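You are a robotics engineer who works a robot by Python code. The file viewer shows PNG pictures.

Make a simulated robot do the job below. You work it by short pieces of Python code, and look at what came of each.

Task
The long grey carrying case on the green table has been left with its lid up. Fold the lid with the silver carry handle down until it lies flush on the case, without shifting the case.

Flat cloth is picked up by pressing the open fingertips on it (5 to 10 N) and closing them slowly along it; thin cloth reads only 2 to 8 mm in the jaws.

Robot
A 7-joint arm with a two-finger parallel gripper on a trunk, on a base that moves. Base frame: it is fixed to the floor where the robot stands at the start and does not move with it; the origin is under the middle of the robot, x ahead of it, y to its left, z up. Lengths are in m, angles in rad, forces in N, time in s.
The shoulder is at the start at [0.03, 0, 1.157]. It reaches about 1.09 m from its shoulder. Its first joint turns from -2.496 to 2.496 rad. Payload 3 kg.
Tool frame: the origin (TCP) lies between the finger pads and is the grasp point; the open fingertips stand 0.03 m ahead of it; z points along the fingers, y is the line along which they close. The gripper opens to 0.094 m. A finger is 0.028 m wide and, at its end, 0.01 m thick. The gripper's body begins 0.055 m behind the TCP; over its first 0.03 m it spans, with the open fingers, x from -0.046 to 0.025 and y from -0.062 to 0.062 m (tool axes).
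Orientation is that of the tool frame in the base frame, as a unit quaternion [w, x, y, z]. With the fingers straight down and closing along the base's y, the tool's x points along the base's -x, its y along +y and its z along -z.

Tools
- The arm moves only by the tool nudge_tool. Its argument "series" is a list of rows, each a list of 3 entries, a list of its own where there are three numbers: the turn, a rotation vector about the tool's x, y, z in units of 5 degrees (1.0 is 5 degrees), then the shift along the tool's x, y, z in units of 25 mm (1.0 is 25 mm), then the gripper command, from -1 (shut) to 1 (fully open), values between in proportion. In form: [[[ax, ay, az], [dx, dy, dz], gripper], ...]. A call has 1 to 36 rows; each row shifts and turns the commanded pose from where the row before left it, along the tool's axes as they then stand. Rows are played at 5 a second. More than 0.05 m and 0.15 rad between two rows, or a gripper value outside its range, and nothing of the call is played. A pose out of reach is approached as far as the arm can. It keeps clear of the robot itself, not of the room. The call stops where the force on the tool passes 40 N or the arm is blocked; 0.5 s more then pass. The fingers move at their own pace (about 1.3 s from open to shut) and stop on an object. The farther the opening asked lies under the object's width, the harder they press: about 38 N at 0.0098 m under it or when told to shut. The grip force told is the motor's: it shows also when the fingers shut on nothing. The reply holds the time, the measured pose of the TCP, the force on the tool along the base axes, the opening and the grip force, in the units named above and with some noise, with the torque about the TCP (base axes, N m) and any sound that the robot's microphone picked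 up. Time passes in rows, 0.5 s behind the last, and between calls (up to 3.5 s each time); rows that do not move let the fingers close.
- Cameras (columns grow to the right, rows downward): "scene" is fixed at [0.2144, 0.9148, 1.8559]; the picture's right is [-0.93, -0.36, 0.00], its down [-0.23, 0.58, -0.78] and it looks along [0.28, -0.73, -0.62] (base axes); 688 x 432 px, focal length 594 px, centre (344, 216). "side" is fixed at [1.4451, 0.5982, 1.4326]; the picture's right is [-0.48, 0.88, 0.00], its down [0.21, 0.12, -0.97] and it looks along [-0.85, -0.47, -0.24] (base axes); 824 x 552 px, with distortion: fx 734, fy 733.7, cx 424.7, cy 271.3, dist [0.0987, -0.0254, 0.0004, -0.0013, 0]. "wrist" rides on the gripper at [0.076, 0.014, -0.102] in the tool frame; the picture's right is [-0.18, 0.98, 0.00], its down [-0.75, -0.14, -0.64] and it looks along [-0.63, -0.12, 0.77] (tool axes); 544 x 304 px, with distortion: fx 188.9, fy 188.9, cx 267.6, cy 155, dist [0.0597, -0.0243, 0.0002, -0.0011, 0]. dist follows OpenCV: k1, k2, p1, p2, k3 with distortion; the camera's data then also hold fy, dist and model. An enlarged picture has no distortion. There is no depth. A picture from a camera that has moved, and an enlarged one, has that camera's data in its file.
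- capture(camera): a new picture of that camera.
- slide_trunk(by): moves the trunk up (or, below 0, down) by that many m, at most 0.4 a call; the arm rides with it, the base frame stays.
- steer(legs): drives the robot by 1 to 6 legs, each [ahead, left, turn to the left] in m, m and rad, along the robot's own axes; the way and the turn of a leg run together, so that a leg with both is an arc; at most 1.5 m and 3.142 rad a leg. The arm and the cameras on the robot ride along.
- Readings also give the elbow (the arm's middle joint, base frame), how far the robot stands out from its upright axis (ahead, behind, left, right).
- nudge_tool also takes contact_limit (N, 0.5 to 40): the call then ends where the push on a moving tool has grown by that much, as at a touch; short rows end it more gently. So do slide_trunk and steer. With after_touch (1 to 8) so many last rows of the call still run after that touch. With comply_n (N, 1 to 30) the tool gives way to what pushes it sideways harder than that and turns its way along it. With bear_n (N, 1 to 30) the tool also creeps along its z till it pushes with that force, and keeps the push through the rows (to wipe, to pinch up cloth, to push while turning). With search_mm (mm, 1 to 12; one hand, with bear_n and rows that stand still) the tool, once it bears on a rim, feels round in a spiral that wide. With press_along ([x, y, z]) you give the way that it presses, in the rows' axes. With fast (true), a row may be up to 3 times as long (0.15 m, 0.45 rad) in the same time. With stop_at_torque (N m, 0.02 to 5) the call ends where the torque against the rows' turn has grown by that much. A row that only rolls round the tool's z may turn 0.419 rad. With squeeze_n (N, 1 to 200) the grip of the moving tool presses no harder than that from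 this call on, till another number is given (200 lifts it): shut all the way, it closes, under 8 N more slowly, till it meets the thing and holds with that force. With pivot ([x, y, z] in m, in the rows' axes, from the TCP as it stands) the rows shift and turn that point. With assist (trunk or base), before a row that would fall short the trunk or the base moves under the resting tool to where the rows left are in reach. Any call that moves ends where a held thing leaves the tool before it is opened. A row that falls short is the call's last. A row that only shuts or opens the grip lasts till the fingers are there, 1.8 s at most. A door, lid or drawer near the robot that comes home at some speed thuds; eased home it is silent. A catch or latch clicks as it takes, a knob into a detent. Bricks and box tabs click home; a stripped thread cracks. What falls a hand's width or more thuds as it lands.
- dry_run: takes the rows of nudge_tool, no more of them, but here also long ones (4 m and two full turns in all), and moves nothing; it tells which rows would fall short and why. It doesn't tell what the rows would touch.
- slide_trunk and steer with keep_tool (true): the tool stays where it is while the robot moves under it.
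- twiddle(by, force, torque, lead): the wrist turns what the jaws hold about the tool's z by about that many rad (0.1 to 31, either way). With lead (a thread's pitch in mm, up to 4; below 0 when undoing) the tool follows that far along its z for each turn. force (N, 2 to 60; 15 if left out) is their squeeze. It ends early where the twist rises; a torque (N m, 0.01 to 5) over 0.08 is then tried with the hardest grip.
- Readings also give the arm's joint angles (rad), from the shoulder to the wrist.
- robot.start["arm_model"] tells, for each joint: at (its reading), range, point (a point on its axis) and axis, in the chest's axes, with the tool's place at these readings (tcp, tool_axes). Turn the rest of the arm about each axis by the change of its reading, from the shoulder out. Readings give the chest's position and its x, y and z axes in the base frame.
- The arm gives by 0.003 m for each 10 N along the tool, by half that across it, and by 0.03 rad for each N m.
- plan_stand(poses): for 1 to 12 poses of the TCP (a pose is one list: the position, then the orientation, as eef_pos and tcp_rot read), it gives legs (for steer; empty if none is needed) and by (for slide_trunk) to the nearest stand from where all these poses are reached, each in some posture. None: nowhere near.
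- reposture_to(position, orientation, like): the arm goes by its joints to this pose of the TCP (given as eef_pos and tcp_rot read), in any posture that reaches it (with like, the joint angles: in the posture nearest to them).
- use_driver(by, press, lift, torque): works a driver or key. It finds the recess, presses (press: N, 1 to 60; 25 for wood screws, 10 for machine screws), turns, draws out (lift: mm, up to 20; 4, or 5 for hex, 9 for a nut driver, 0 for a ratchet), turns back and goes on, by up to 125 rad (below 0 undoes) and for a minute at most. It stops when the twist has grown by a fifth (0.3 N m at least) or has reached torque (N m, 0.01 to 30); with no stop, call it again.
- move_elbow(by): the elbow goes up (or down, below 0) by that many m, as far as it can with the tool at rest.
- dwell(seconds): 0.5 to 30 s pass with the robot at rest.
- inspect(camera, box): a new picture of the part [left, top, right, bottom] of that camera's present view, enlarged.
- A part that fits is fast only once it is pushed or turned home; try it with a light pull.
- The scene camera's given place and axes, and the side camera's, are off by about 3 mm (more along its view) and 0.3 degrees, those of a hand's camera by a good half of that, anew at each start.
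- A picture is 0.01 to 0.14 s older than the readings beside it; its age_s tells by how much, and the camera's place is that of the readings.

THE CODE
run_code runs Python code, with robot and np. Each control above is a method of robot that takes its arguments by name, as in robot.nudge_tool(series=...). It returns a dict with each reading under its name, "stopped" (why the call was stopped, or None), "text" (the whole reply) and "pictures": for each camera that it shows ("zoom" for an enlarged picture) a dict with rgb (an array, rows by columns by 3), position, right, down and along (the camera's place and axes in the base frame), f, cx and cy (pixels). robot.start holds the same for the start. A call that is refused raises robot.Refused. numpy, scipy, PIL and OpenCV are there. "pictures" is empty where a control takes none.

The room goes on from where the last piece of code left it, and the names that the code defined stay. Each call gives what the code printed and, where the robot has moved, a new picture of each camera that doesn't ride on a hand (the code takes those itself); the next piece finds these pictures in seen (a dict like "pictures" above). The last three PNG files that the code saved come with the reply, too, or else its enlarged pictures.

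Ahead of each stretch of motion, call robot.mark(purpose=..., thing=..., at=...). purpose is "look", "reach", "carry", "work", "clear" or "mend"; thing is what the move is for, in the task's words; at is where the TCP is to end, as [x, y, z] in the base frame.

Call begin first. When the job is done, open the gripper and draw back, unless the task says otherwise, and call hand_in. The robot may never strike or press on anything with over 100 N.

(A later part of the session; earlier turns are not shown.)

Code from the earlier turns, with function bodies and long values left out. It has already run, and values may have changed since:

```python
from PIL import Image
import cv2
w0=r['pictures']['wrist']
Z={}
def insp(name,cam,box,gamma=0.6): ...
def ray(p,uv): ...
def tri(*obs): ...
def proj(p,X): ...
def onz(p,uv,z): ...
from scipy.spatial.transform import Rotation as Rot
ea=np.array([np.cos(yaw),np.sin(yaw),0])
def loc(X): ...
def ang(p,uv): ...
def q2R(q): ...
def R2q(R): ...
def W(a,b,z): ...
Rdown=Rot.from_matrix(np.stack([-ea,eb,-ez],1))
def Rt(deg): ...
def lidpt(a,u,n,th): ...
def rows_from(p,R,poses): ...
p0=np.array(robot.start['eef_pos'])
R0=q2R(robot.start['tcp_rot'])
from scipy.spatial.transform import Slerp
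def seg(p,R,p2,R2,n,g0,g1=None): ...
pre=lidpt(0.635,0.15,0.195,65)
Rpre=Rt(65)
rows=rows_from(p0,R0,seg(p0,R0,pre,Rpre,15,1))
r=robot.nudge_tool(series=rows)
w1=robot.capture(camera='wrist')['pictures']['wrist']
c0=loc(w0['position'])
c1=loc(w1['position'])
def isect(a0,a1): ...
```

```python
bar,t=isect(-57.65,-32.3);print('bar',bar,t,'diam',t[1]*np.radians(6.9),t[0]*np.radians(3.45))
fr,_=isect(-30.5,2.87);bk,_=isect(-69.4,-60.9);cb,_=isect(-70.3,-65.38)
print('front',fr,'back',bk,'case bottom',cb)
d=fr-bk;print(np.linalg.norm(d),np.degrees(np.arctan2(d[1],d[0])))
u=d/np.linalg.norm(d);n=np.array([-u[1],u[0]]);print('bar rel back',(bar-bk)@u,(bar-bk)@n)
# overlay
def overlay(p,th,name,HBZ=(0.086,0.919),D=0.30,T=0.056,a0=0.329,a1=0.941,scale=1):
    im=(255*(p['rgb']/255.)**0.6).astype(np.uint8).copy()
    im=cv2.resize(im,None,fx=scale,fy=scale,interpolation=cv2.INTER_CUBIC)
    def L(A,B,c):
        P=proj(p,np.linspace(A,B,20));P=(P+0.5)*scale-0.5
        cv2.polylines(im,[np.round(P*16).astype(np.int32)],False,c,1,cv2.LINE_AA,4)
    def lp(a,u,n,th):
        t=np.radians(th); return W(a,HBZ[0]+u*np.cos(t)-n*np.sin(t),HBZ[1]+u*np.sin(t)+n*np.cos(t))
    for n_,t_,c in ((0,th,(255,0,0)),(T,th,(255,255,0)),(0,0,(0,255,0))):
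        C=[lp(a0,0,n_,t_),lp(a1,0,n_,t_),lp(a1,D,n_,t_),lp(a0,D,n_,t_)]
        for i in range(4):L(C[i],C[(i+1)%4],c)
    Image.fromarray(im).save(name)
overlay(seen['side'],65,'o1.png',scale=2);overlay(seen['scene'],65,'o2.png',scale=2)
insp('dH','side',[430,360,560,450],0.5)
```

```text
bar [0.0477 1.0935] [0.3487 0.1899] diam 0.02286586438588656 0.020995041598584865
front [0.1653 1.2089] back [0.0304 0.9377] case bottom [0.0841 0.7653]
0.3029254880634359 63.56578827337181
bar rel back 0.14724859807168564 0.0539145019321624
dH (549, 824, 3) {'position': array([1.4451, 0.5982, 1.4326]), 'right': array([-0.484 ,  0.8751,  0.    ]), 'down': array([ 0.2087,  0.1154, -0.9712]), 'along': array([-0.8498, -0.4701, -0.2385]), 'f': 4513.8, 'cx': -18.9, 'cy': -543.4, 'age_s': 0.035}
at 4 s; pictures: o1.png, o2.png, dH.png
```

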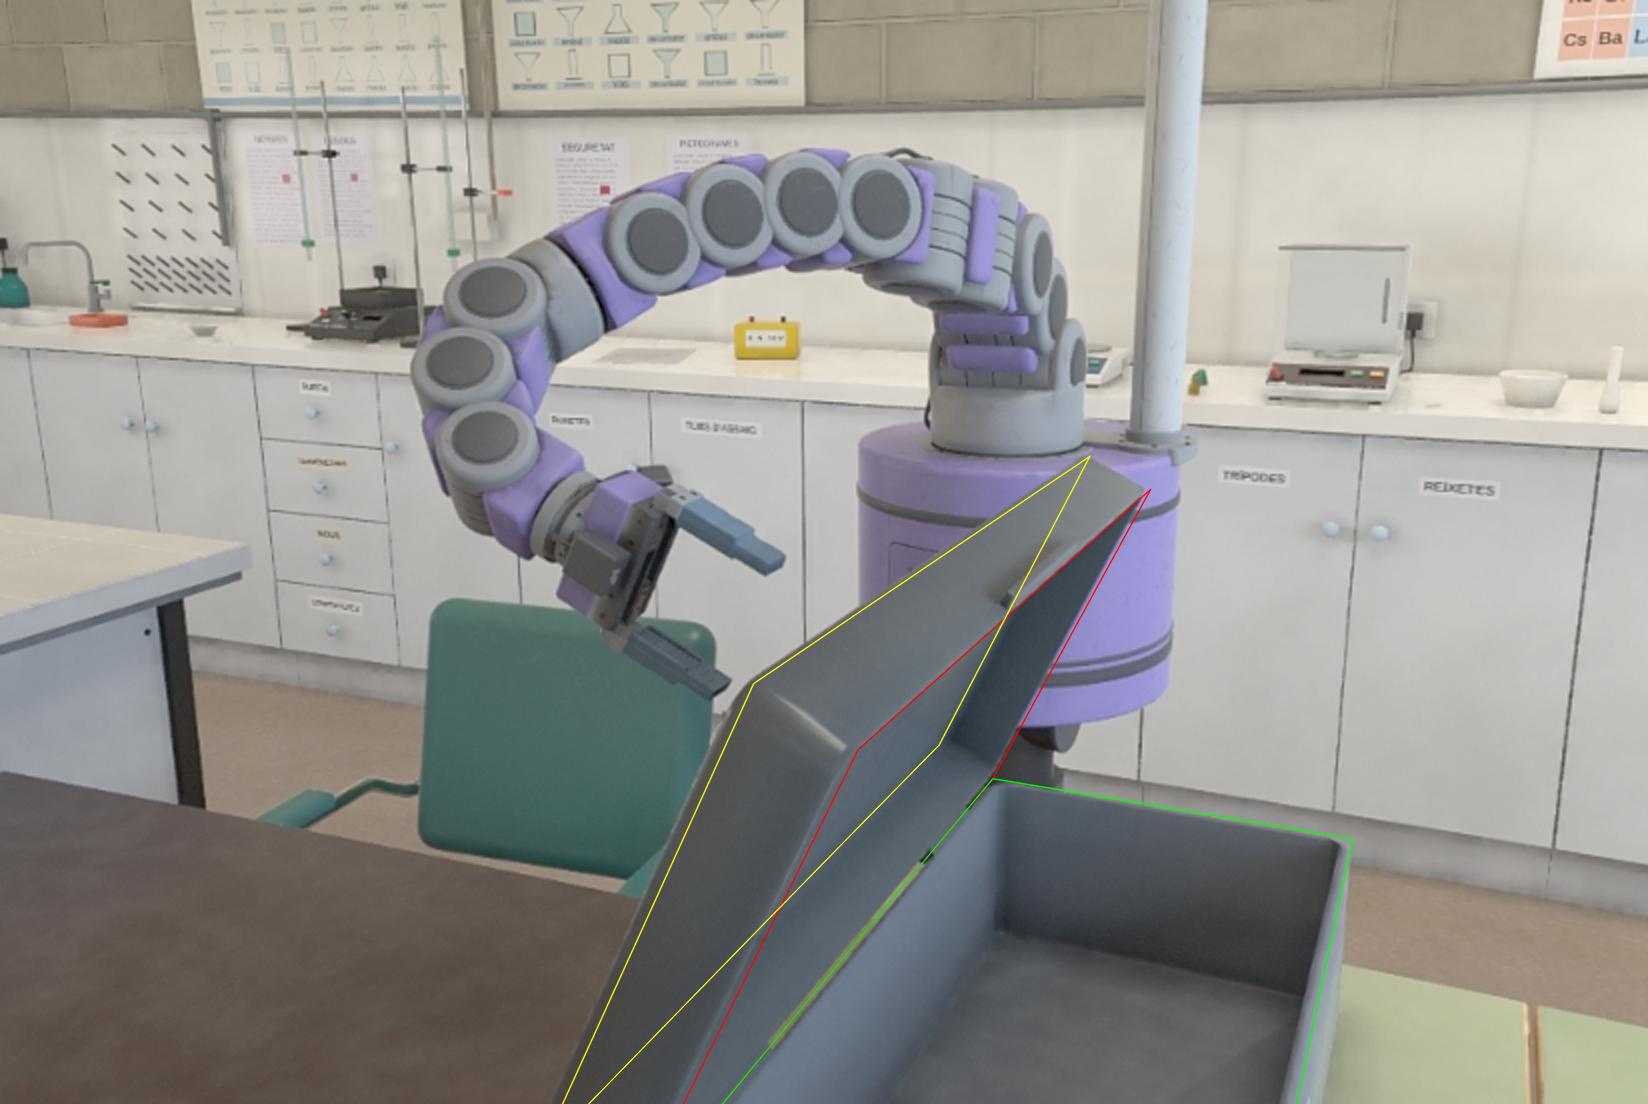

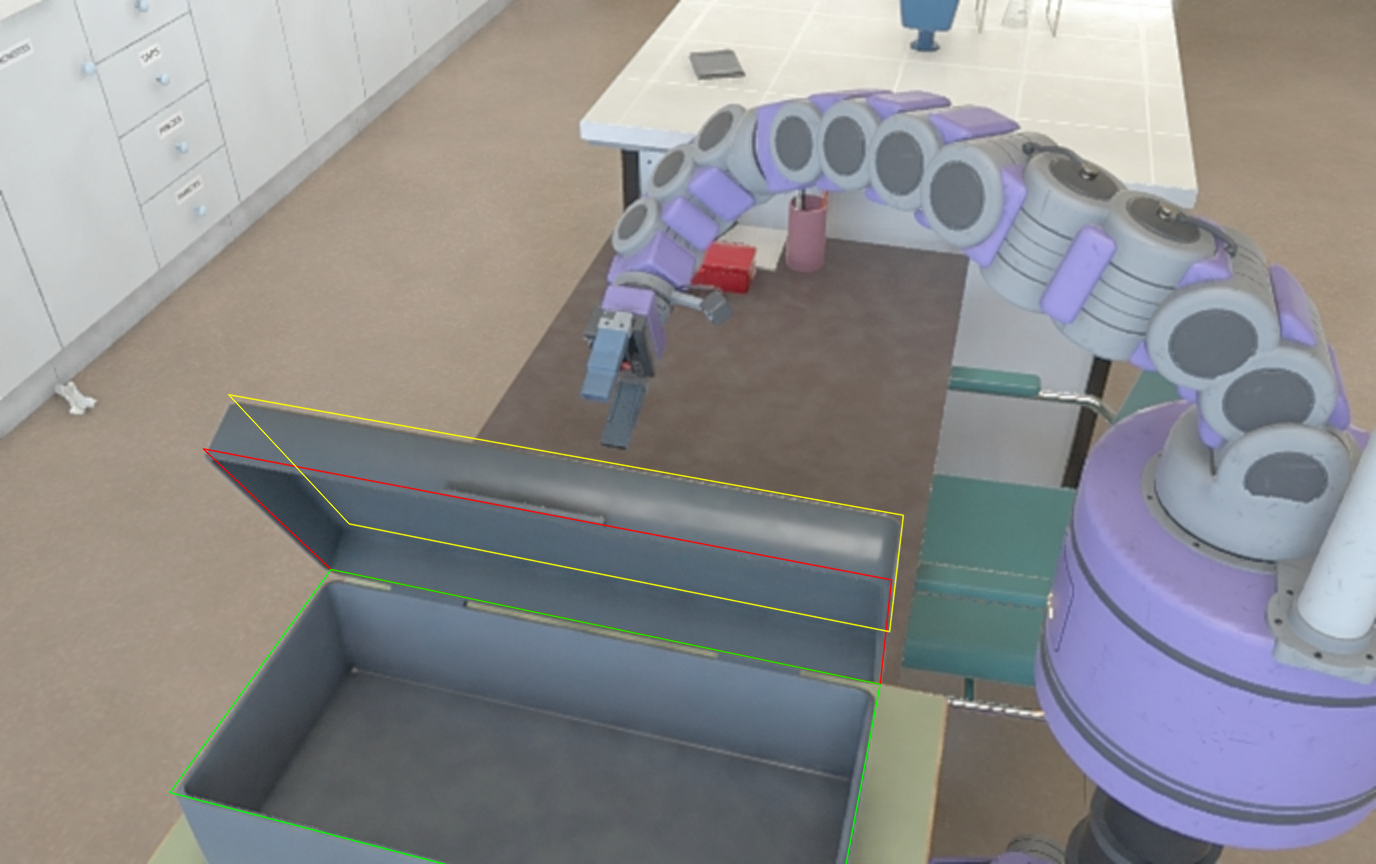

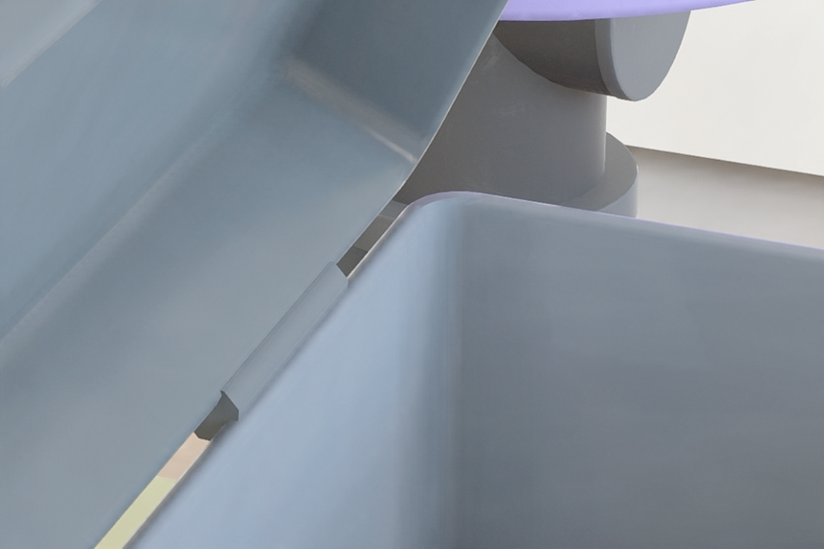

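```python
grasp=W(0.635,0.048,1.093)
poses=seg(pre,Rpre,grasp,Rpre,7,1,-0.05)
robot.mark(purpose='reach',thing='silver carry handle of the lid',at=grasp.tolist())
r=robot.nudge_tool(series=rows_from(pre,Rpre,poses)); print(r['text'])
w2=robot.capture(camera='wrist')['pictures']['wrist']
Image.fromarray(w2['rgb']).resize((1088,608),Image.LANCZOS).save('w2.png')
if r['stopped'] is None and np.linalg.norm(r['contact_force'])<3:
    r=robot.nudge_tool(series=[[[0,0,0],[0,0,0],-1]]*2,comply_n=3,squeeze_n=30); print(r['text'])
    print(loc(np.array(r['eef_pos'])))
    w3=robot.capture(camera='wrist')['pictures']['wrist']
    Image.fromarray(w3['rgb']).resize((1088,608),Image.LANCZOS).save('w3.png')
```

```text
t: 6.0
eef_pos: [0.6269, 0.113, 1.0934]
tcp_rot: [-0.028, -0.043, 0.844, 0.534]
contact_force: [0.2, -1.0, 1.0]
torque: [0.01, -0.01, 0.02]
grip_width: 0.0443
finger_force: 0.1
joint angles: [-0.166, 0.435, 0.309, 0.22, 0.78, 0.534, -0.757]
elbow: [0.4832, -0.0934, 1.3519]
joints allow a turn about the tool's z of: [3.665, -2.443]
trunk travel left (down, up): [-0.249, 0.141]
robot x, y, heading: [-0.0014, 0.0008, 0.001]
stands out: [0.713, 0.265, 0.235, 0.235]
chest position: [0.0032, -0.0006, 1.2406]
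chest axes: [[1.0, 0.0, -0.0031], [0.0, 1.0, -0.0001], [0.0031, 0.0001, 1.0]]
t: 7.1
eef_pos: [0.6258, 0.1135, 1.0933]
tcp_rot: [-0.029, -0.042, 0.844, 0.534]
contact_force: [-1.7, -0.2, -0.2]
mean force: [-1.5, -0.28, 0.02]
torque: [0.1, -0.03, 0.08]
grip_width: 0.0283
finger_force: 28.8
joint angles: [-0.166, 0.433, 0.309, 0.22, 0.778, 0.534, -0.757]
elbow: [0.4832, -0.0934, 1.3519]
joints allow a turn about the tool's z of: [3.665, -2.443]
trunk travel left (down, up): [-0.249, 0.141]
robot x, y, heading: [-0.0014, 0.0008, 0.001]
stands out: [0.713, 0.265, 0.235, 0.235]
chest position: [0.0033, -0.0006, 1.2406]
chest axes: [[1.0, 0.0, -0.0032], [0.0, 1.0, -0.0002], [0.0032, 0.0002, 1.0]]
[0.6342 0.0486 1.0933]
at 7 s; pictures: scene, side, w2.png, w3.png
```

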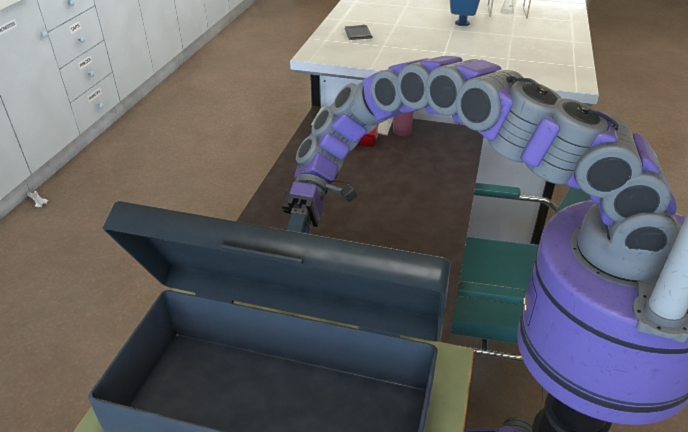

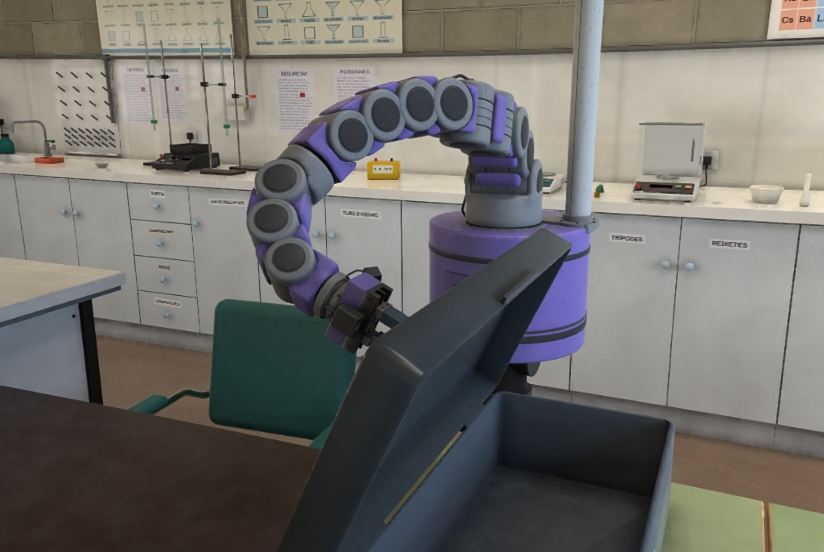

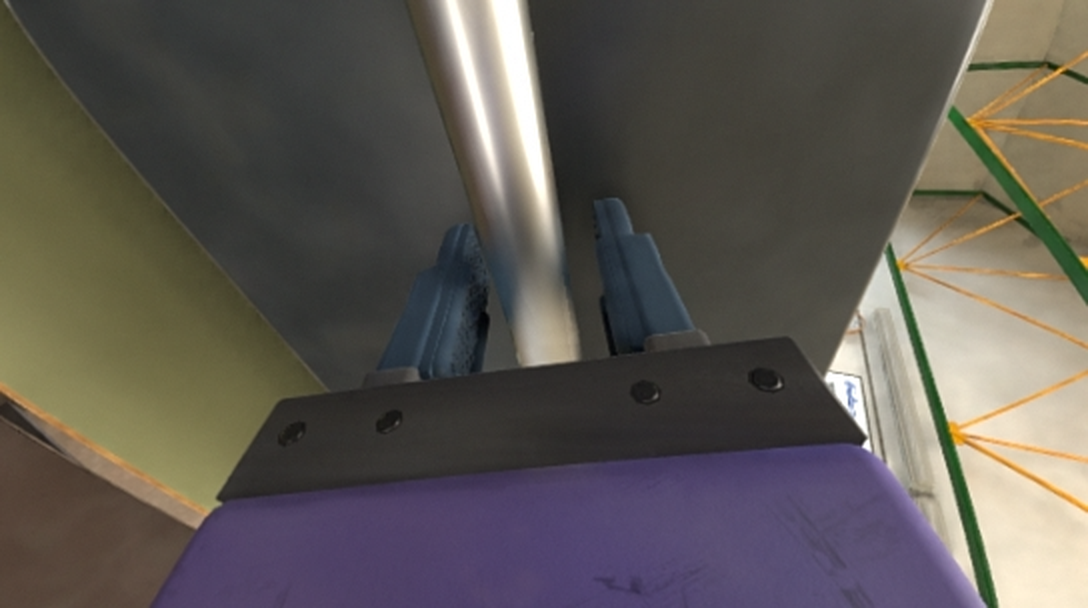

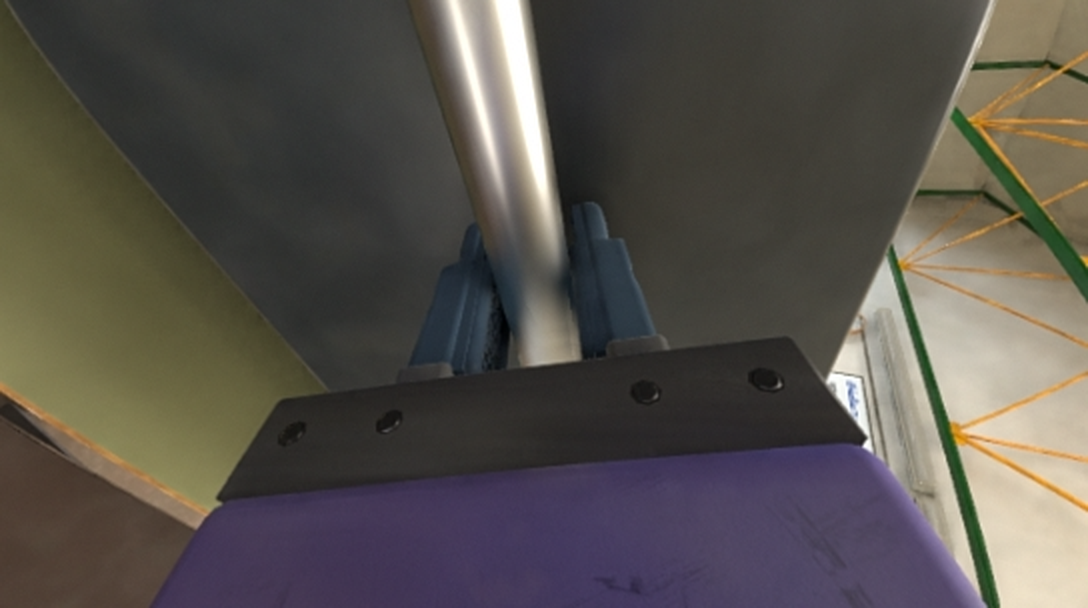

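```python
p=insp('wG','wrist',[200,80,340,195],0.6)
c3=loc(p['position']);print(c3)
print(ang(w3,(205,2)),ang(w3,(264,2)),ang(w3,(234,100)),ang(w3,(278,100)))
print(robot.capture(camera='wrist')['text'])
```

```text
wG (307, 544, 3) {'position': array([0.5591, 0.0186, 1.1494]), 'right': array([0.1423, 0.4356, 0.8888]), 'down': array([ 0.8155, -0.5605,  0.1441]), 'along': array([ 0.5609,  0.7043, -0.435 ]), 'f': 507.5, 'cx': 265.4, 'cy': 199.8, 'age_s': 0.018}
[ 0.5581 -0.039   1.1494]
(np.float64(-39.45009618260568), np.float64(-0.016514462413781645)) (np.float64(-26.321941715637774), np.float64(0.025811060087793585)) (np.float64(-40.02209282762633), np.float64(0.3851772270593416)) (np.float64(-26.677753819600312), np.float64(0.4428883420634855))
taken
at 7 s; pictures: wG.png
```

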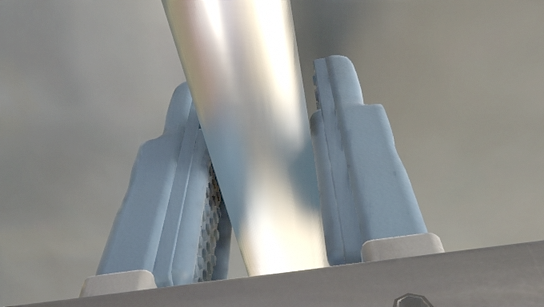

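```python
H=W(0.635,0.081,0.913)
def arc(p,R,degs,g=-1):
    out=[]
    for d in degs:
        Q=Rot.from_rotvec(-ea*np.radians(d)); out.append((H+Q.apply(p-H),Q*R,g))
    return out
pg=np.array(r['eef_pos']);Rg=q2R(r['tcp_rot'])
end=arc(pg,Rg,[64.3])[0][0];print(end,loc(end))
degs=np.cumsum([1,2]+[3]*10)
rows=rows_from(pg,Rg,arc(pg,Rg,degs))
robot.mark(purpose='work',thing='lid of the grey carrying case',at=end.tolist())
r=robot.nudge_tool(series=rows,comply_n=5,contact_limit=16);print(r['text'])
p1=np.array(r['eef_pos']);R1=q2R(r['tcp_rot'])
print(loc(p1),loc(arc(pg,Rg,degs)[-1][0]),loc(np.degrees((R1*Rdown.inv()).as_rotvec())),loc(np.array(r['contact_force'])))
w4=robot.capture(camera='wrist')['pictures']['wrist']
Image.fromarray(w4['rgb']).resize((1088,608),Image.LANCZOS).save('w4.png')
```

```text
[0.6072 0.2934 1.0204] [0.6342 0.2294 1.0204]
t: 11.8
eef_pos: [0.6152, 0.2164, 1.0794]
tcp_rot: [-0.007, -0.046, 0.964, 0.262]
contact_force: [-2.1, -2.3, 0.0]
torque: [0.08, -0.33, 0.03]
grip_width: 0.0283
finger_force: 28.8
joint angles: [-0.19, 0.346, 0.054, 0.305, 0.597, 0.319, -0.367]
elbow: [0.4652, 0.0553, 1.4458]
joints allow a turn about the tool's z of: [3.316, -2.618]
trunk travel left (down, up): [-0.249, 0.141]
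robot x, y, heading: [-0.0014, 0.0008, 0.001]
stands out: [0.684, 0.265, 0.253, 0.235]
chest position: [0.0027, 0.0002, 1.2418]
chest axes: [[1.0, -0.0001, -0.0026], [0.0, 1.0, -0.0009], [0.0026, 0.0009, 1.0]]
[0.6342 0.152  1.0794] [0.6342 0.152  1.0819] [30.3778 -0.7528 -0.4258] [-2.3253 -2.072   0.    ]
at 12 s; pictures: scene, side, w4.png
```

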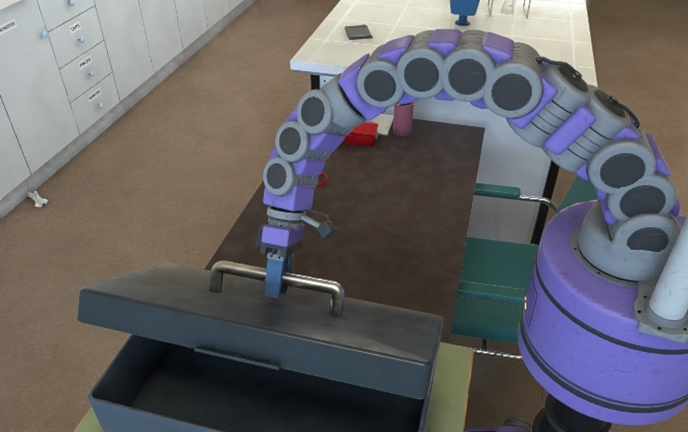

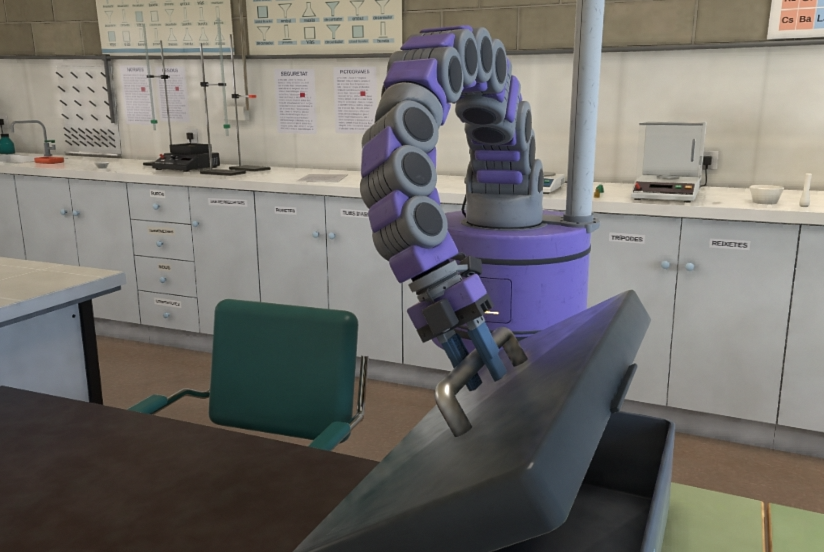

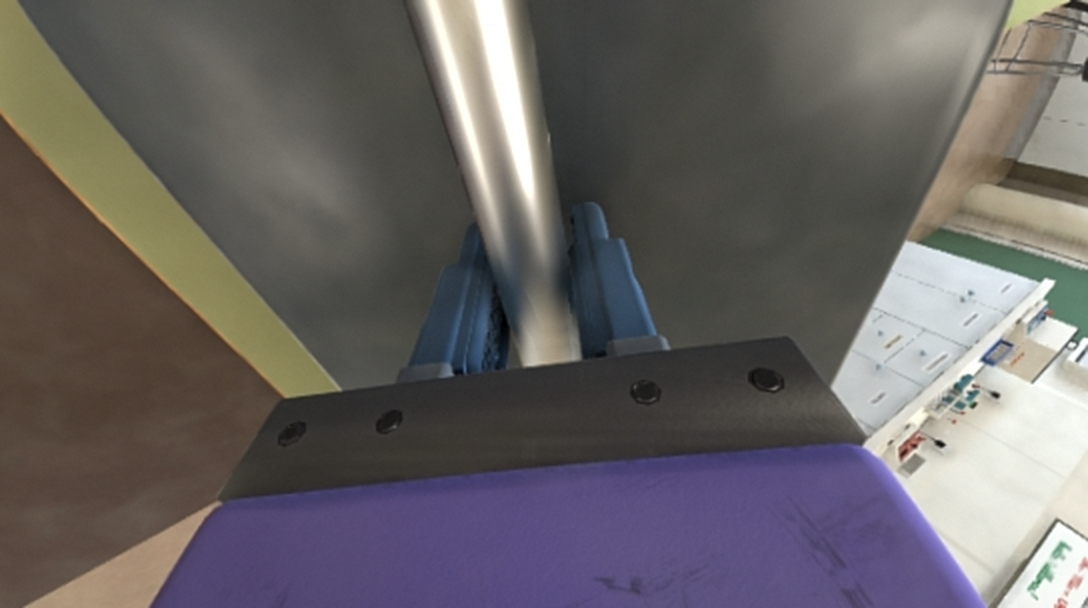

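```python
H=W(0.635,0.084,0.913)
degs=np.cumsum([3]*8+[2,2,1.5,1,1,1,1,1,1])
poses=arc(p1,R1,degs)
rows=rows_from(p1,R1,poses)
robot.mark(purpose='work',thing='lid of the grey carrying case',at=arc(p1,R1,[31.3])[0][0].tolist())
r=robot.nudge_tool(series=rows,comply_n=5,contact_limit=9);print(r['text'])
p2=np.array(r['eef_pos']);R2=q2R(r['tcp_rot'])
print(loc(p2),loc(arc(p1,R1,[31.3])[-1][0]),loc(np.degrees((R2*Rdown.inv()).as_rotvec())),loc(np.array(r['contact_force'])))
w5=robot.capture(camera='wrist')['pictures']['wrist']
Image.fromarray(w5['rgb']).resize((1088,608),Image.LANCZOS).save('w5.png')
insp('dE','side',[480,340,760,552],0.55)
insp('sE','scene',[60,300,280,432],0.55)
```

```text
t: 16.4
eef_pos: [0.6077, 0.2929, 1.0157]
tcp_rot: [0.0, -0.052, 0.999, -0.008]
contact_force: [1.5, 3.9, -10.2]
torque: [-0.08, -0.2, 0.05]
grip_width: 0.0283
finger_force: 28.4
joint angles: [-0.157, 0.41, -0.241, 0.206, 0.164, 0.353, 0.431]
elbow: [0.4475, 0.2012, 1.3943]
joints allow a turn about the tool's z of: [2.618, -3.665]
trunk travel left (down, up): [-0.249, 0.141]
robot x, y, heading: [-0.0014, 0.0009, 0.001]
stands out: [0.674, 0.265, 0.36, 0.235]
chest position: [0.0055, 0.0049, 1.2405]
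chest axes: [[1.0, 0.0001, -0.0043], [-0.0001, 1.0, -0.0042], [0.0043, 0.0042, 1.0]]
heard: click
stopped in row 14: the force on the tool changed by as much as was asked; the commanded pose now lies on the row's line, as far along as the tool got
[0.6346 0.2289 1.0157] [0.6342 0.2286 1.0198] [-0.9152  0.0472  0.0593] [  1.8929   3.7252 -10.2   ]
dE (549, 824, 3) {'position': array([1.4451, 0.5982, 1.4326]), 'right': array([-0.484 ,  0.8751,  0.    ]), 'down': array([ 0.2087,  0.1154, -0.9712]), 'along': array([-0.8498, -0.4701, -0.2385]), 'f': 1925.3, 'cx': -91.9, 'cy': -177.0, 'age_s': 0.018}
sE (432, 688, 3) {'position': array([0.2144, 0.9148, 1.8559]), 'right': array([-0.9317, -0.3632,  0.    ]), 'down': array([-0.2251,  0.5775, -0.7847]), 'along': array([ 0.285 , -0.7311, -0.6199]), 'f': 1855.9, 'cx': 888.1, 'cy': -243.5, 'age_s': 0.051}
at 16 s; pictures: scene, side, w5.png, dE.png, sE.png
```

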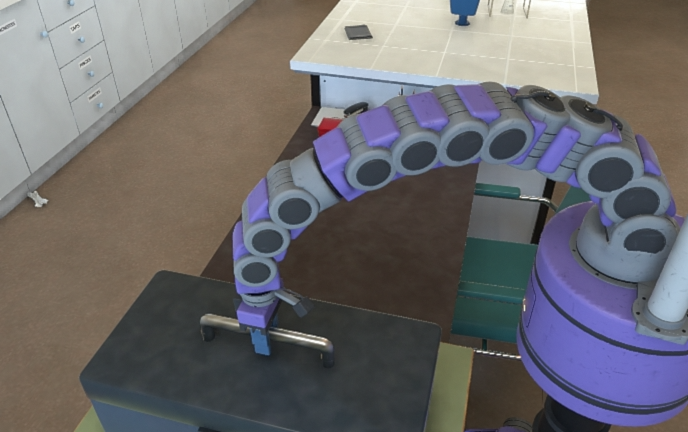

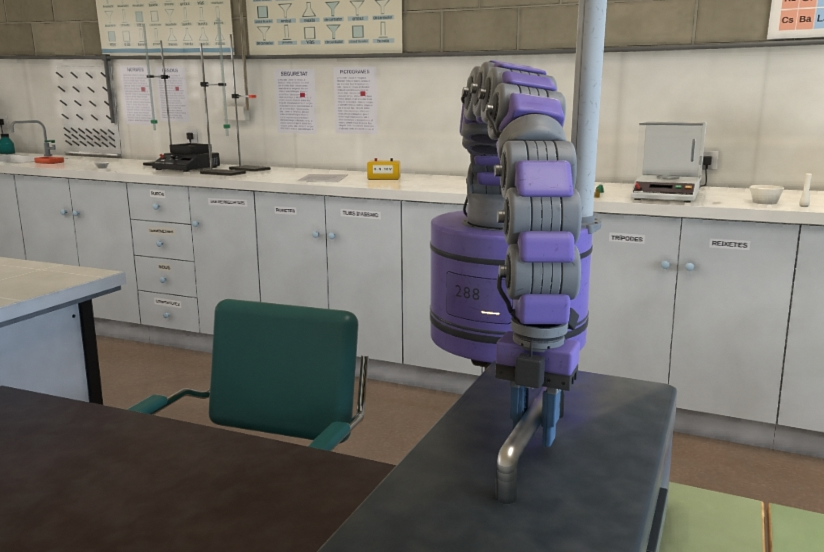

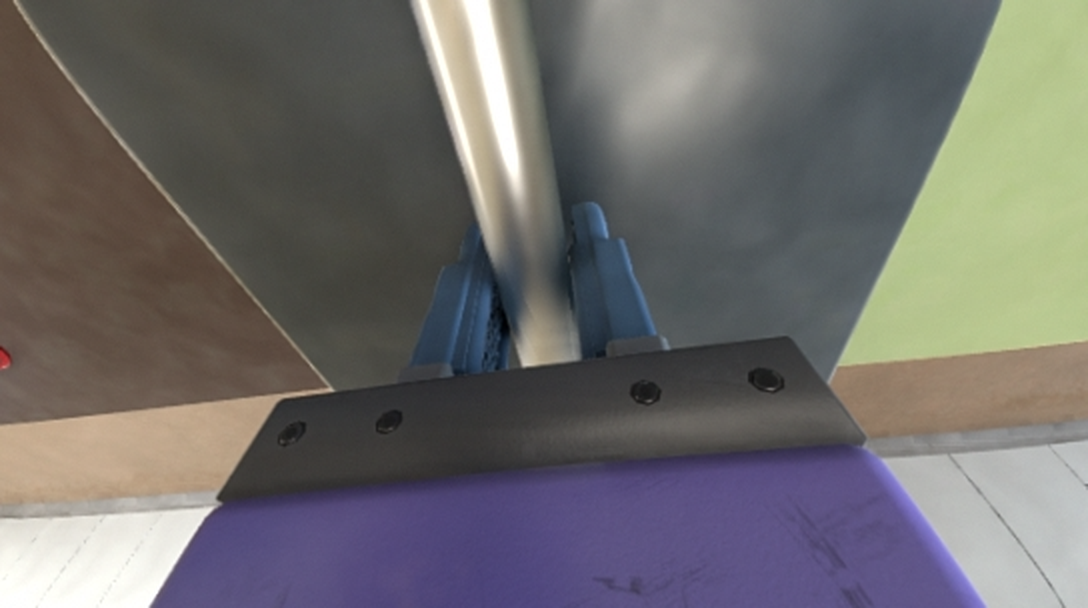

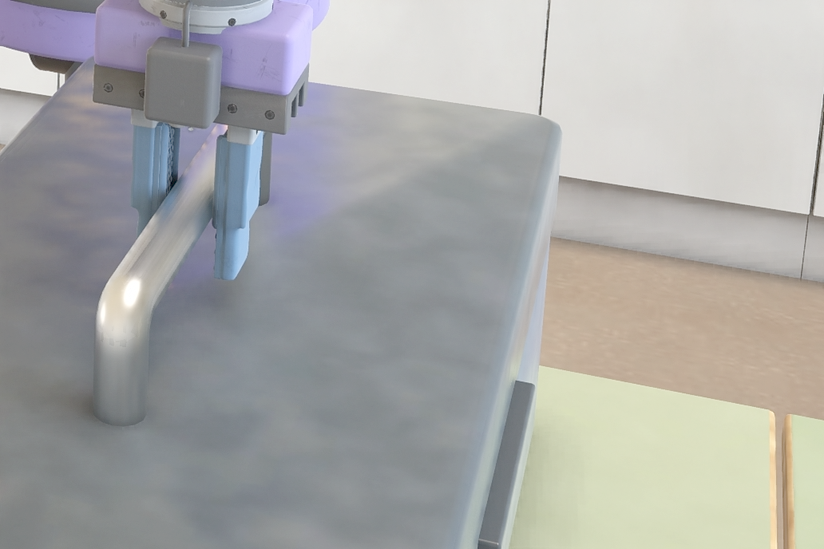

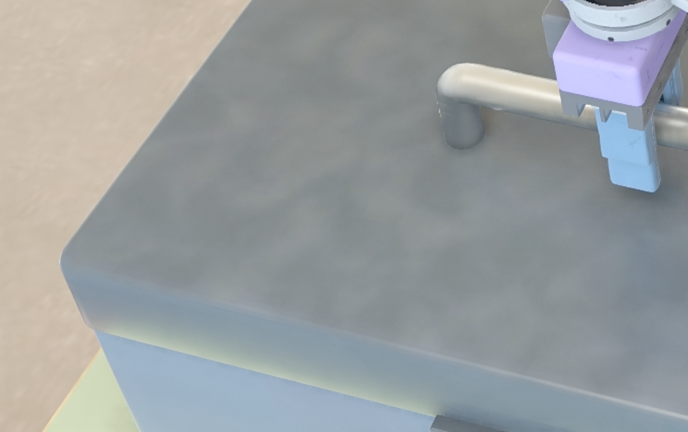

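```python
a=insp('sF0','scene',[70,365,160,425],0.55)
tgt=p2+W(0,0.001,-0.0055)
robot.mark(purpose='work',thing='lid of the grey carrying case',at=(p2+W(0,0.001,-0.002)).tolist())
poses=[(p2+(tgt-p2)*s,R2,-1) for s in (0.4,0.75,1,1,1)]
rows=rows_from(p2,R2,poses)
for k in (-1,-2): rows[k]=[[0,0,0],[0,0,0],-1]
r=robot.nudge_tool(series=rows);print(r['text'])
p3=np.array(r['eef_pos']);R3=q2R(r['tcp_rot']);print(loc(p3))
b=insp('sF1','scene',[70,365,160,425],0.55)
```

```text
sF0 (432, 688, 3) {'position': array([0.2144, 0.9148, 1.8559]), 'right': array([-0.9317, -0.3632,  0.    ]), 'down': array([-0.2251,  0.5775, -0.7847]), 'along': array([ 0.285 , -0.7311, -0.6199]), 'f': 4272.9, 'cx': 1992.8, 'cy': -1072.8, 'age_s': 0.051}
t: 17.5
eef_pos: [0.6075, 0.2928, 1.0155]
tcp_rot: [0.0, -0.052, 0.999, -0.008]
contact_force: [1.5, 4.0, 0.5]
mean force: [1.64, 4.55, 0.95]
torque: [-0.08, 0.25, 0.07]
grip_width: 0.0283
finger_force: 28.9
joint angles: [-0.157, 0.412, -0.239, 0.204, 0.161, 0.354, 0.433]
elbow: [0.4467, 0.2012, 1.3935]
joints allow a turn about the tool's z of: [2.618, -3.665]
trunk travel left (down, up): [-0.249, 0.141]
robot x, y, heading: [-0.0014, 0.0008, 0.001]
stands out: [0.674, 0.265, 0.36, 0.235]
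chest position: [0.003, 0.005, 1.2421]
chest axes: [[1.0, 0.0, -0.0031], [0.0, 1.0, -0.0036], [0.0031, 0.0036, 1.0]]
[0.6344 0.2288 1.0155]
sF1 (432, 688, 3) {'position': array([0.2144, 0.9148, 1.8559]), 'right': array([-0.9317, -0.3632,  0.    ]), 'down': array([-0.2251,  0.5775, -0.7847]), 'along': array([ 0.285 , -0.7311, -0.6199]), 'f': 4272.9, 'cx': 1992.8, 'cy': -1072.8, 'age_s': 0.049}
at 18 s; pictures: scene, side, sF0.png, sF1.png
```

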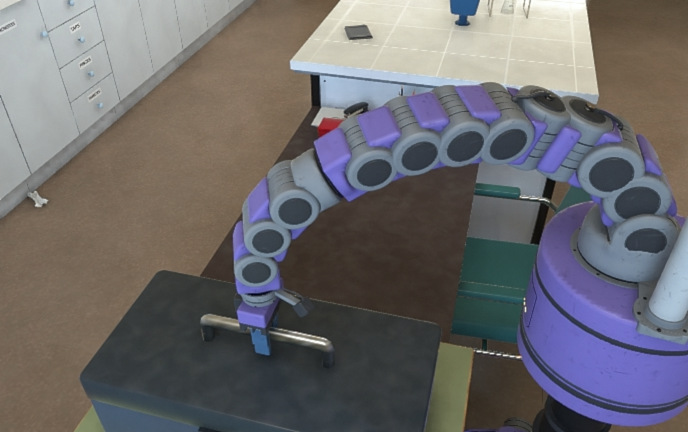

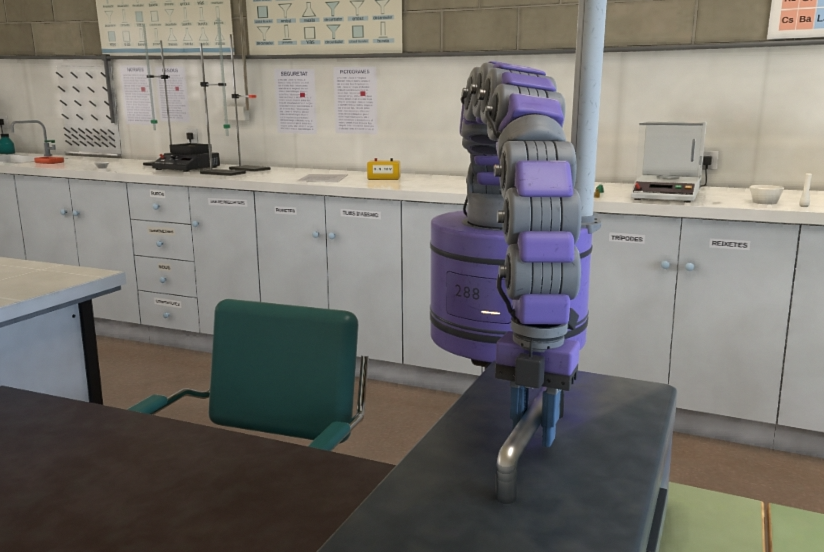

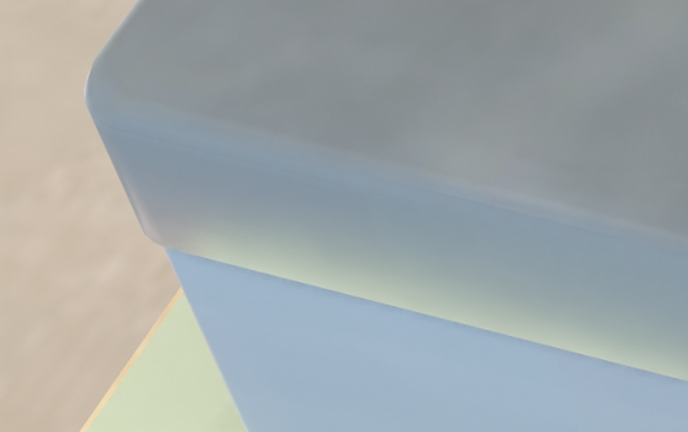

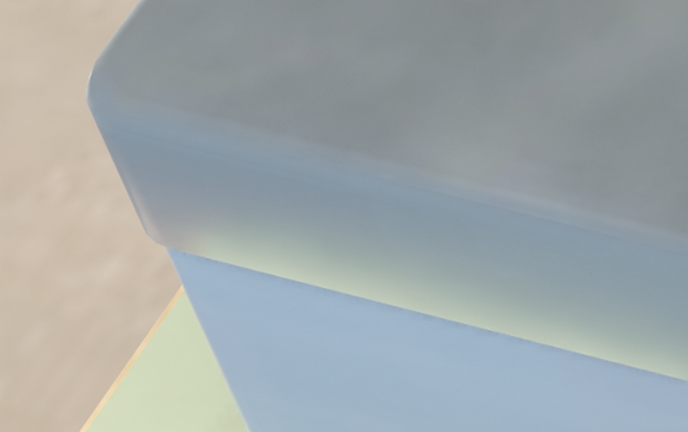

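```python
old=Z['sA'];new=insp('sA2','scene',[70,180,270,432])
oldB=Z['sB'];newB=insp('sB2','scene',[330,230,530,432])
oldC=Z['dC'];newC=insp('dC2','side',[560,380,824,552])
g=lambda p:(255*(p['rgb']/255.)**0.6).astype(np.uint8)
A=g(old)[320:432,110:290];B=g(new)[320:432,110:290]
im=np.concatenate([A,B,((A.astype(int)+B)//2).astype(np.uint8)],0)
Image.fromarray(im).resize((720,1344),Image.LANCZOS).save('cmp.png')
overlay(seen['side'],0,'o1.png',HBZ=(0.086,0.914),scale=2);overlay(seen['scene'],0,'o2.png',HBZ=(0.086,0.914),scale=2)
```

```text
sA2 (432, 688, 3) {'position': array([0.2144, 0.9148, 1.8559]), 'right': array([-0.9317, -0.3632,  0.    ]), 'down': array([-0.2251,  0.5775, -0.7847]), 'along': array([ 0.285 , -0.7311, -0.6199]), 'f': 1017.4, 'cx': 589.7, 'cy': 61.7, 'age_s': 0.049}
sB2 (432, 688, 3) {'position': array([0.2144, 0.9148, 1.8559]), 'right': array([-0.9317, -0.3632,  0.    ]), 'down': array([-0.2251,  0.5775, -0.7847]), 'along': array([ 0.285 , -0.7311, -0.6199]), 'f': 1269.2, 'cx': 160.1, 'cy': -29.9, 'age_s': 0.049}
dC2 (549, 824, 3) {'position': array([1.4451, 0.5982, 1.4326]), 'right': array([-0.484 ,  0.8751,  0.    ]), 'down': array([ 0.2087,  0.1154, -0.9712]), 'along': array([-0.8498, -0.4701, -0.2385]), 'f': 2361.5, 'cx': -428.9, 'cy': -340.2, 'age_s': 0.016}
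at 18 s; pictures: cmp.png, o1.png, o2.png
```

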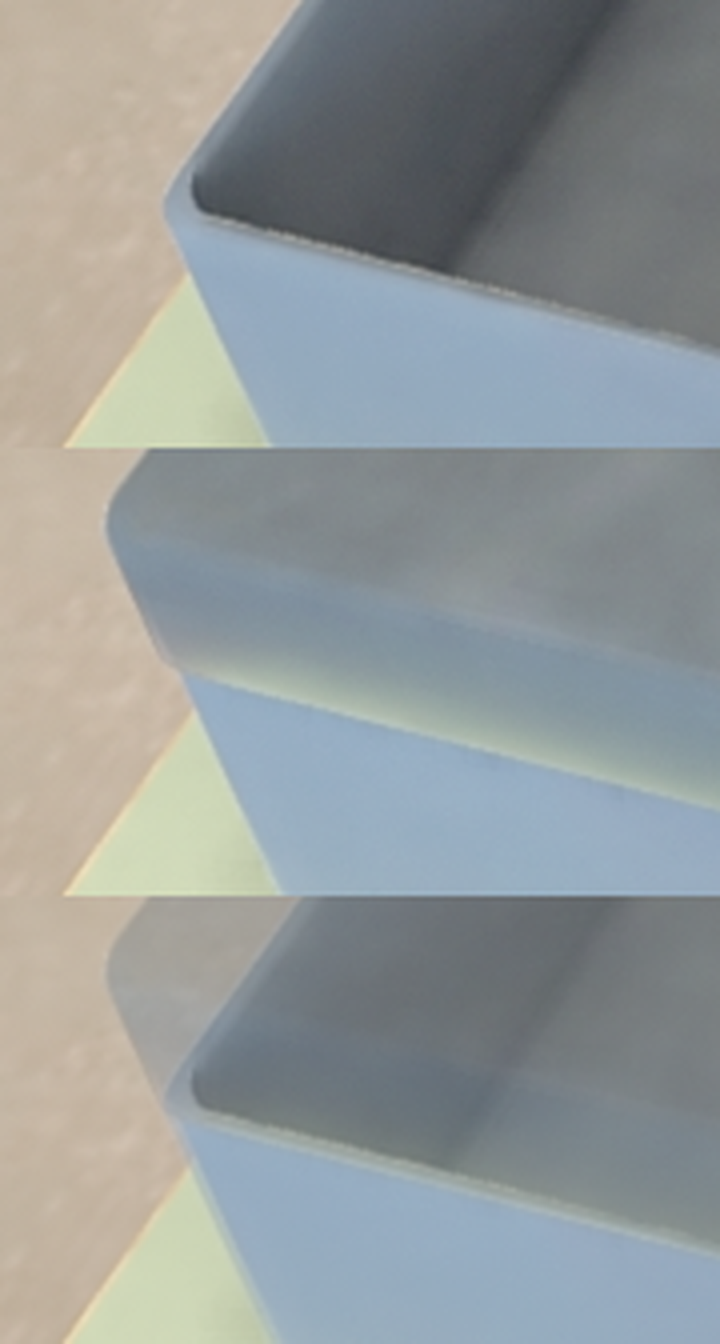

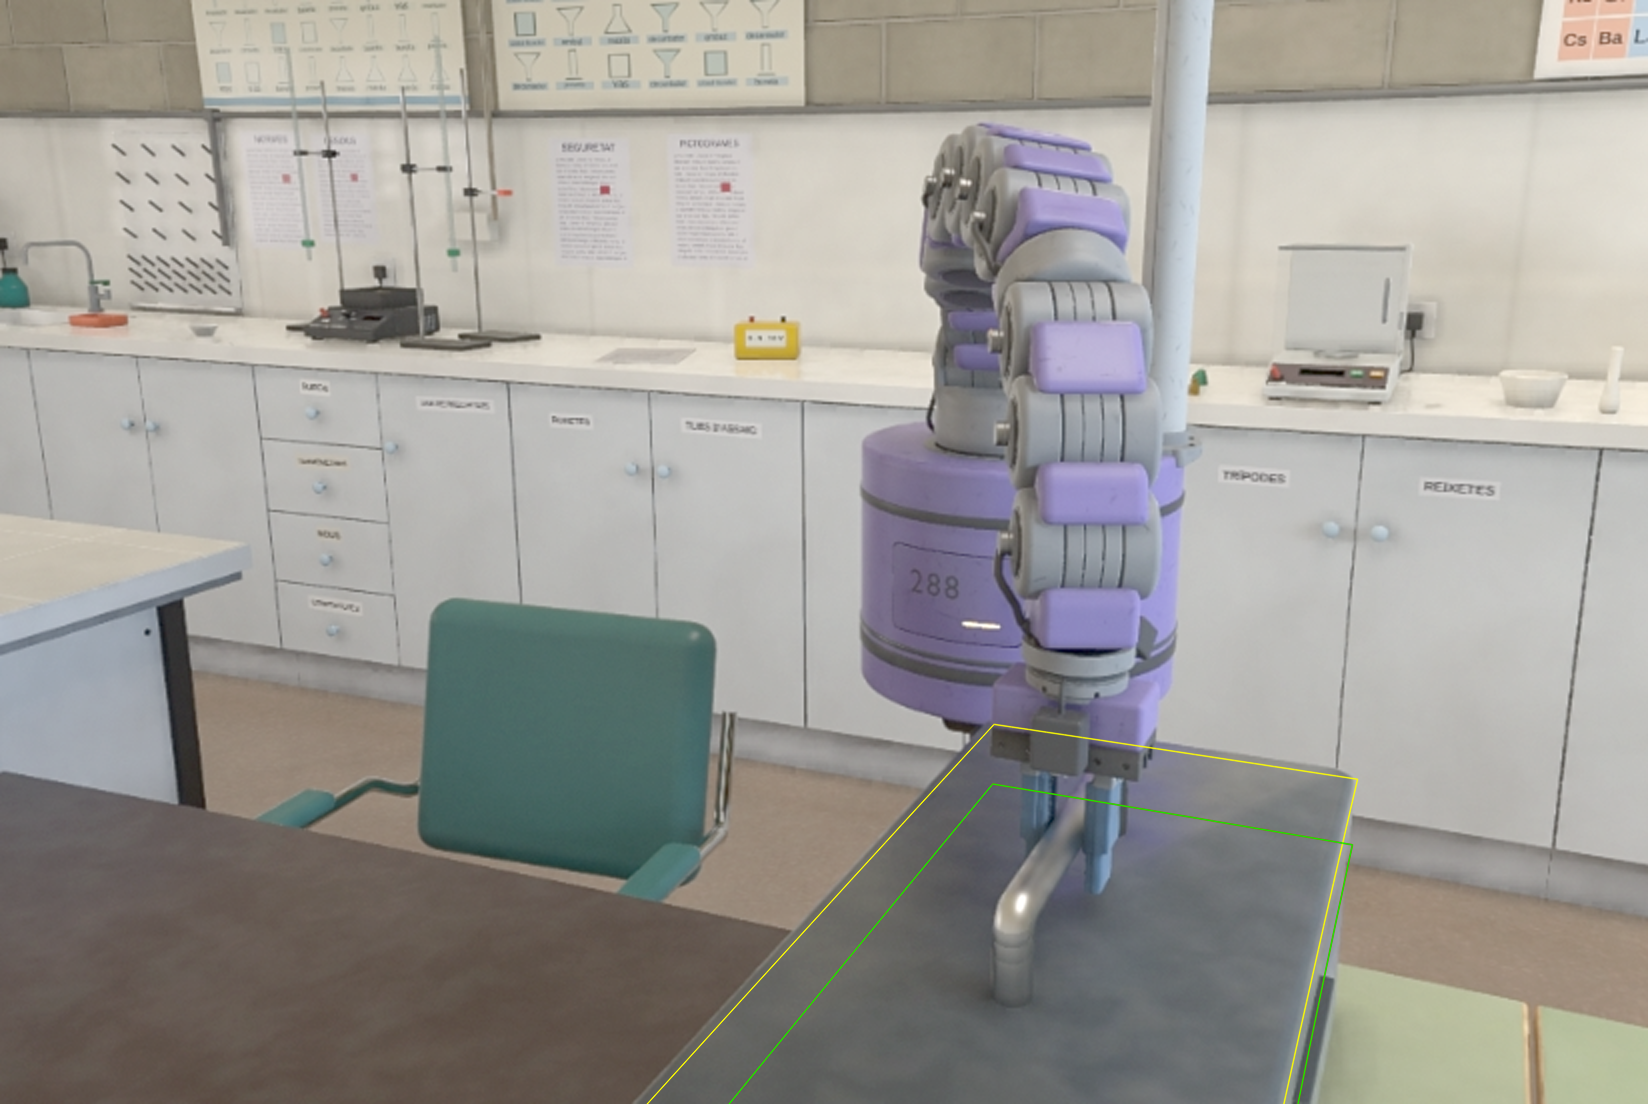

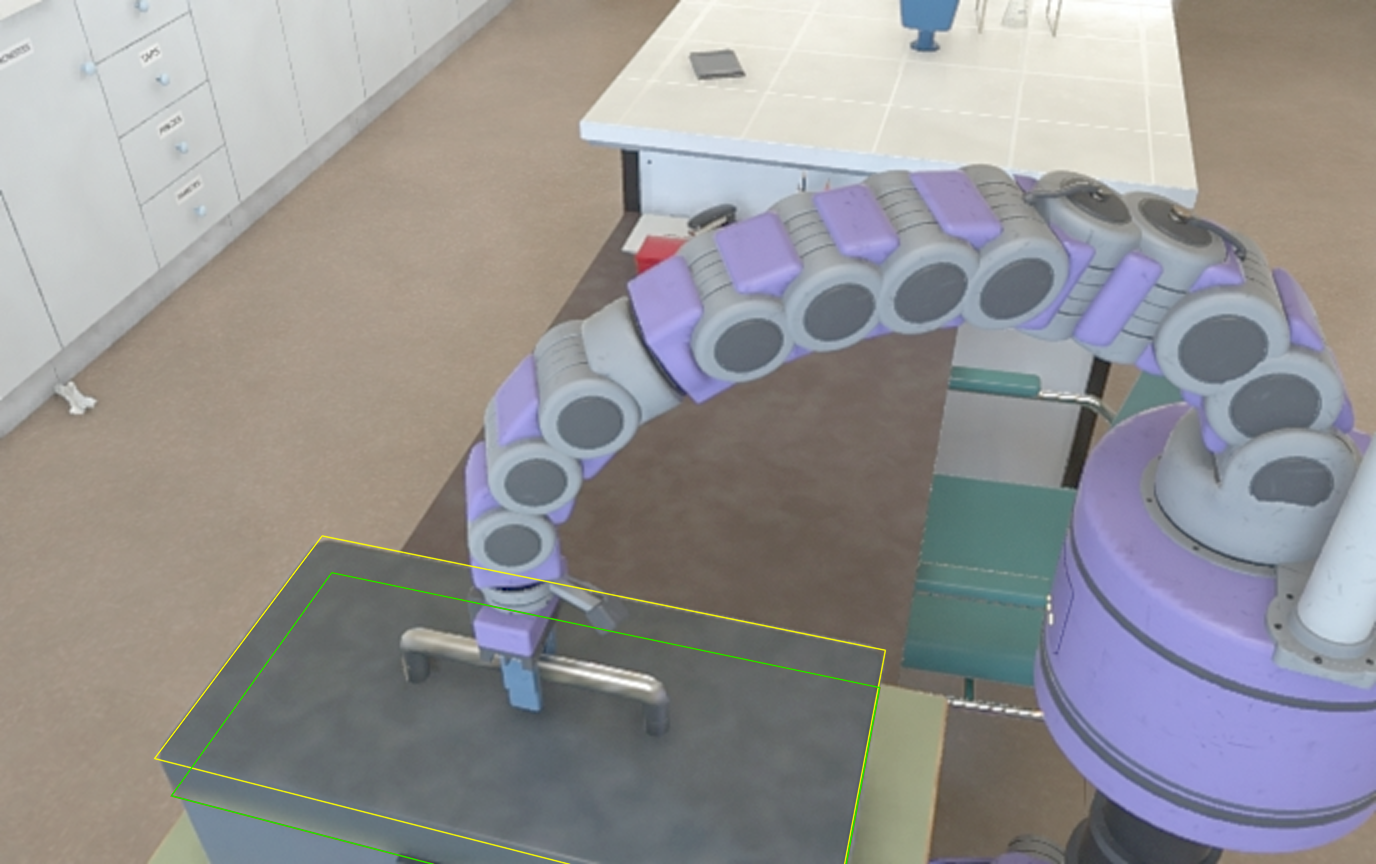

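```python
up=p3+np.array([0,0,0.14])
rows=[[[0,0,0],[0,0,0],0.0]]+rows_from(p3,R3,seg(p3,R3,up,R3,7,1))
print(robot.dry_run(series=rows)['text'])
robot.mark(purpose='clear',thing='silver carry handle of the lid',at=up.tolist())
r=robot.nudge_tool(series=rows);print(r['text'])
new=insp('sA3','scene',[70,180,270,432]);newB=insp('sB3','scene',[330,230,530,432]);newC=insp('dC3','side',[560,380,824,552])
def trip(o,n,sl): 
    A=g(o)[sl];B=g(n)[sl];return np.concatenate([A,B,((A.astype(int)+B)//2).astype(np.uint8)],1)
i1=cv2.resize(trip(old,new,np.s_[332:432,120:220]),(1200,400),interpolation=cv2.INTER_CUBIC)
i2=cv2.resize(trip(oldB,newB,np.s_[332:432,290:390]),(1200,400),interpolation=cv2.INTER_CUBIC)
i3=cv2.resize(trip(oldC,newC,np.s_[240:340,305:405]),(1200,400),interpolation=cv2.INTER_CUBIC)
insp('sG','scene',[70,340,260,432],0.55)
w6=robot.capture(camera='wrist')['pictures']['wrist']
Image.fromarray(w6['rgb']).resize((1088,608),Image.LANCZOS).save('w6.png')
Image.fromarray(np.concatenate([i1,i2,i3],0)).save('cmp.png')
```

```text
every row is in reach
t: 21.4
eef_pos: [0.6086, 0.2905, 1.158]
tcp_rot: [-0.001, -0.05, 0.999, -0.004]
contact_force: [-0.1, -0.9, -0.8]
torque: [0.0, 0.0, -0.01]
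grip_width: 0.0934
finger_force: 0.1
joint angles: [-0.176, 0.34, -0.211, 0.187, 0.216, 0.447, 0.391]
elbow: [0.4198, 0.1914, 1.4873]
joints allow a turn about the tool's z of: [2.618, -3.665]
trunk travel left (down, up): [-0.249, 0.141]
robot x, y, heading: [-0.0014, 0.0008, 0.001]
stands out: [0.676, 0.265, 0.356, 0.235]
chest position: [0.0031, 0.004, 1.2414]
chest axes: [[1.0, 0.0, -0.0028], [0.0, 1.0, -0.0023], [0.0028, 0.0023, 1.0]]
sA3 (432, 688, 3) {'position': array([0.2144, 0.9148, 1.8559]), 'right': array([-0.9317, -0.3632,  0.    ]), 'down': array([-0.2251,  0.5775, -0.7847]), 'along': array([ 0.285 , -0.7311, -0.6199]), 'f': 1017.4, 'cx': 589.7, 'cy': 61.7, 'age_s': 0.038}
sB3 (432, 688, 3) {'position': array([0.2144, 0.9148, 1.8559]), 'right': array([-0.9317, -0.3632,  0.    ]), 'down': array([-0.2251,  0.5775, -0.7847]), 'along': array([ 0.285 , -0.7311, -0.6199]), 'f': 1269.2, 'cx': 160.1, 'cy': -29.9, 'age_s': 0.038}
dC3 (549, 824, 3) {'position': array([1.4451, 0.5982, 1.4326]), 'right': array([-0.484 ,  0.8751,  0.    ]), 'down': array([ 0.2087,  0.1154, -0.9712]), 'along': array([-0.8498, -0.4701, -0.2385]), 'f': 2361.5, 'cx': -428.9, 'cy': -340.2, 'age_s': 0.038}
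sG (432, 688, 3) {'position': array([0.2144, 0.9148, 1.8559]), 'right': array([-0.9317, -0.3632,  0.    ]), 'down': array([-0.2251,  0.5775, -0.7847]), 'along': array([ 0.285 , -0.7311, -0.6199]), 'f': 2148.9, 'cx': 992.2, 'cy': -350.1, 'age_s': 0.038}
at 21 s; pictures: scene, side, sG.png, w6.png, cmp.png
```

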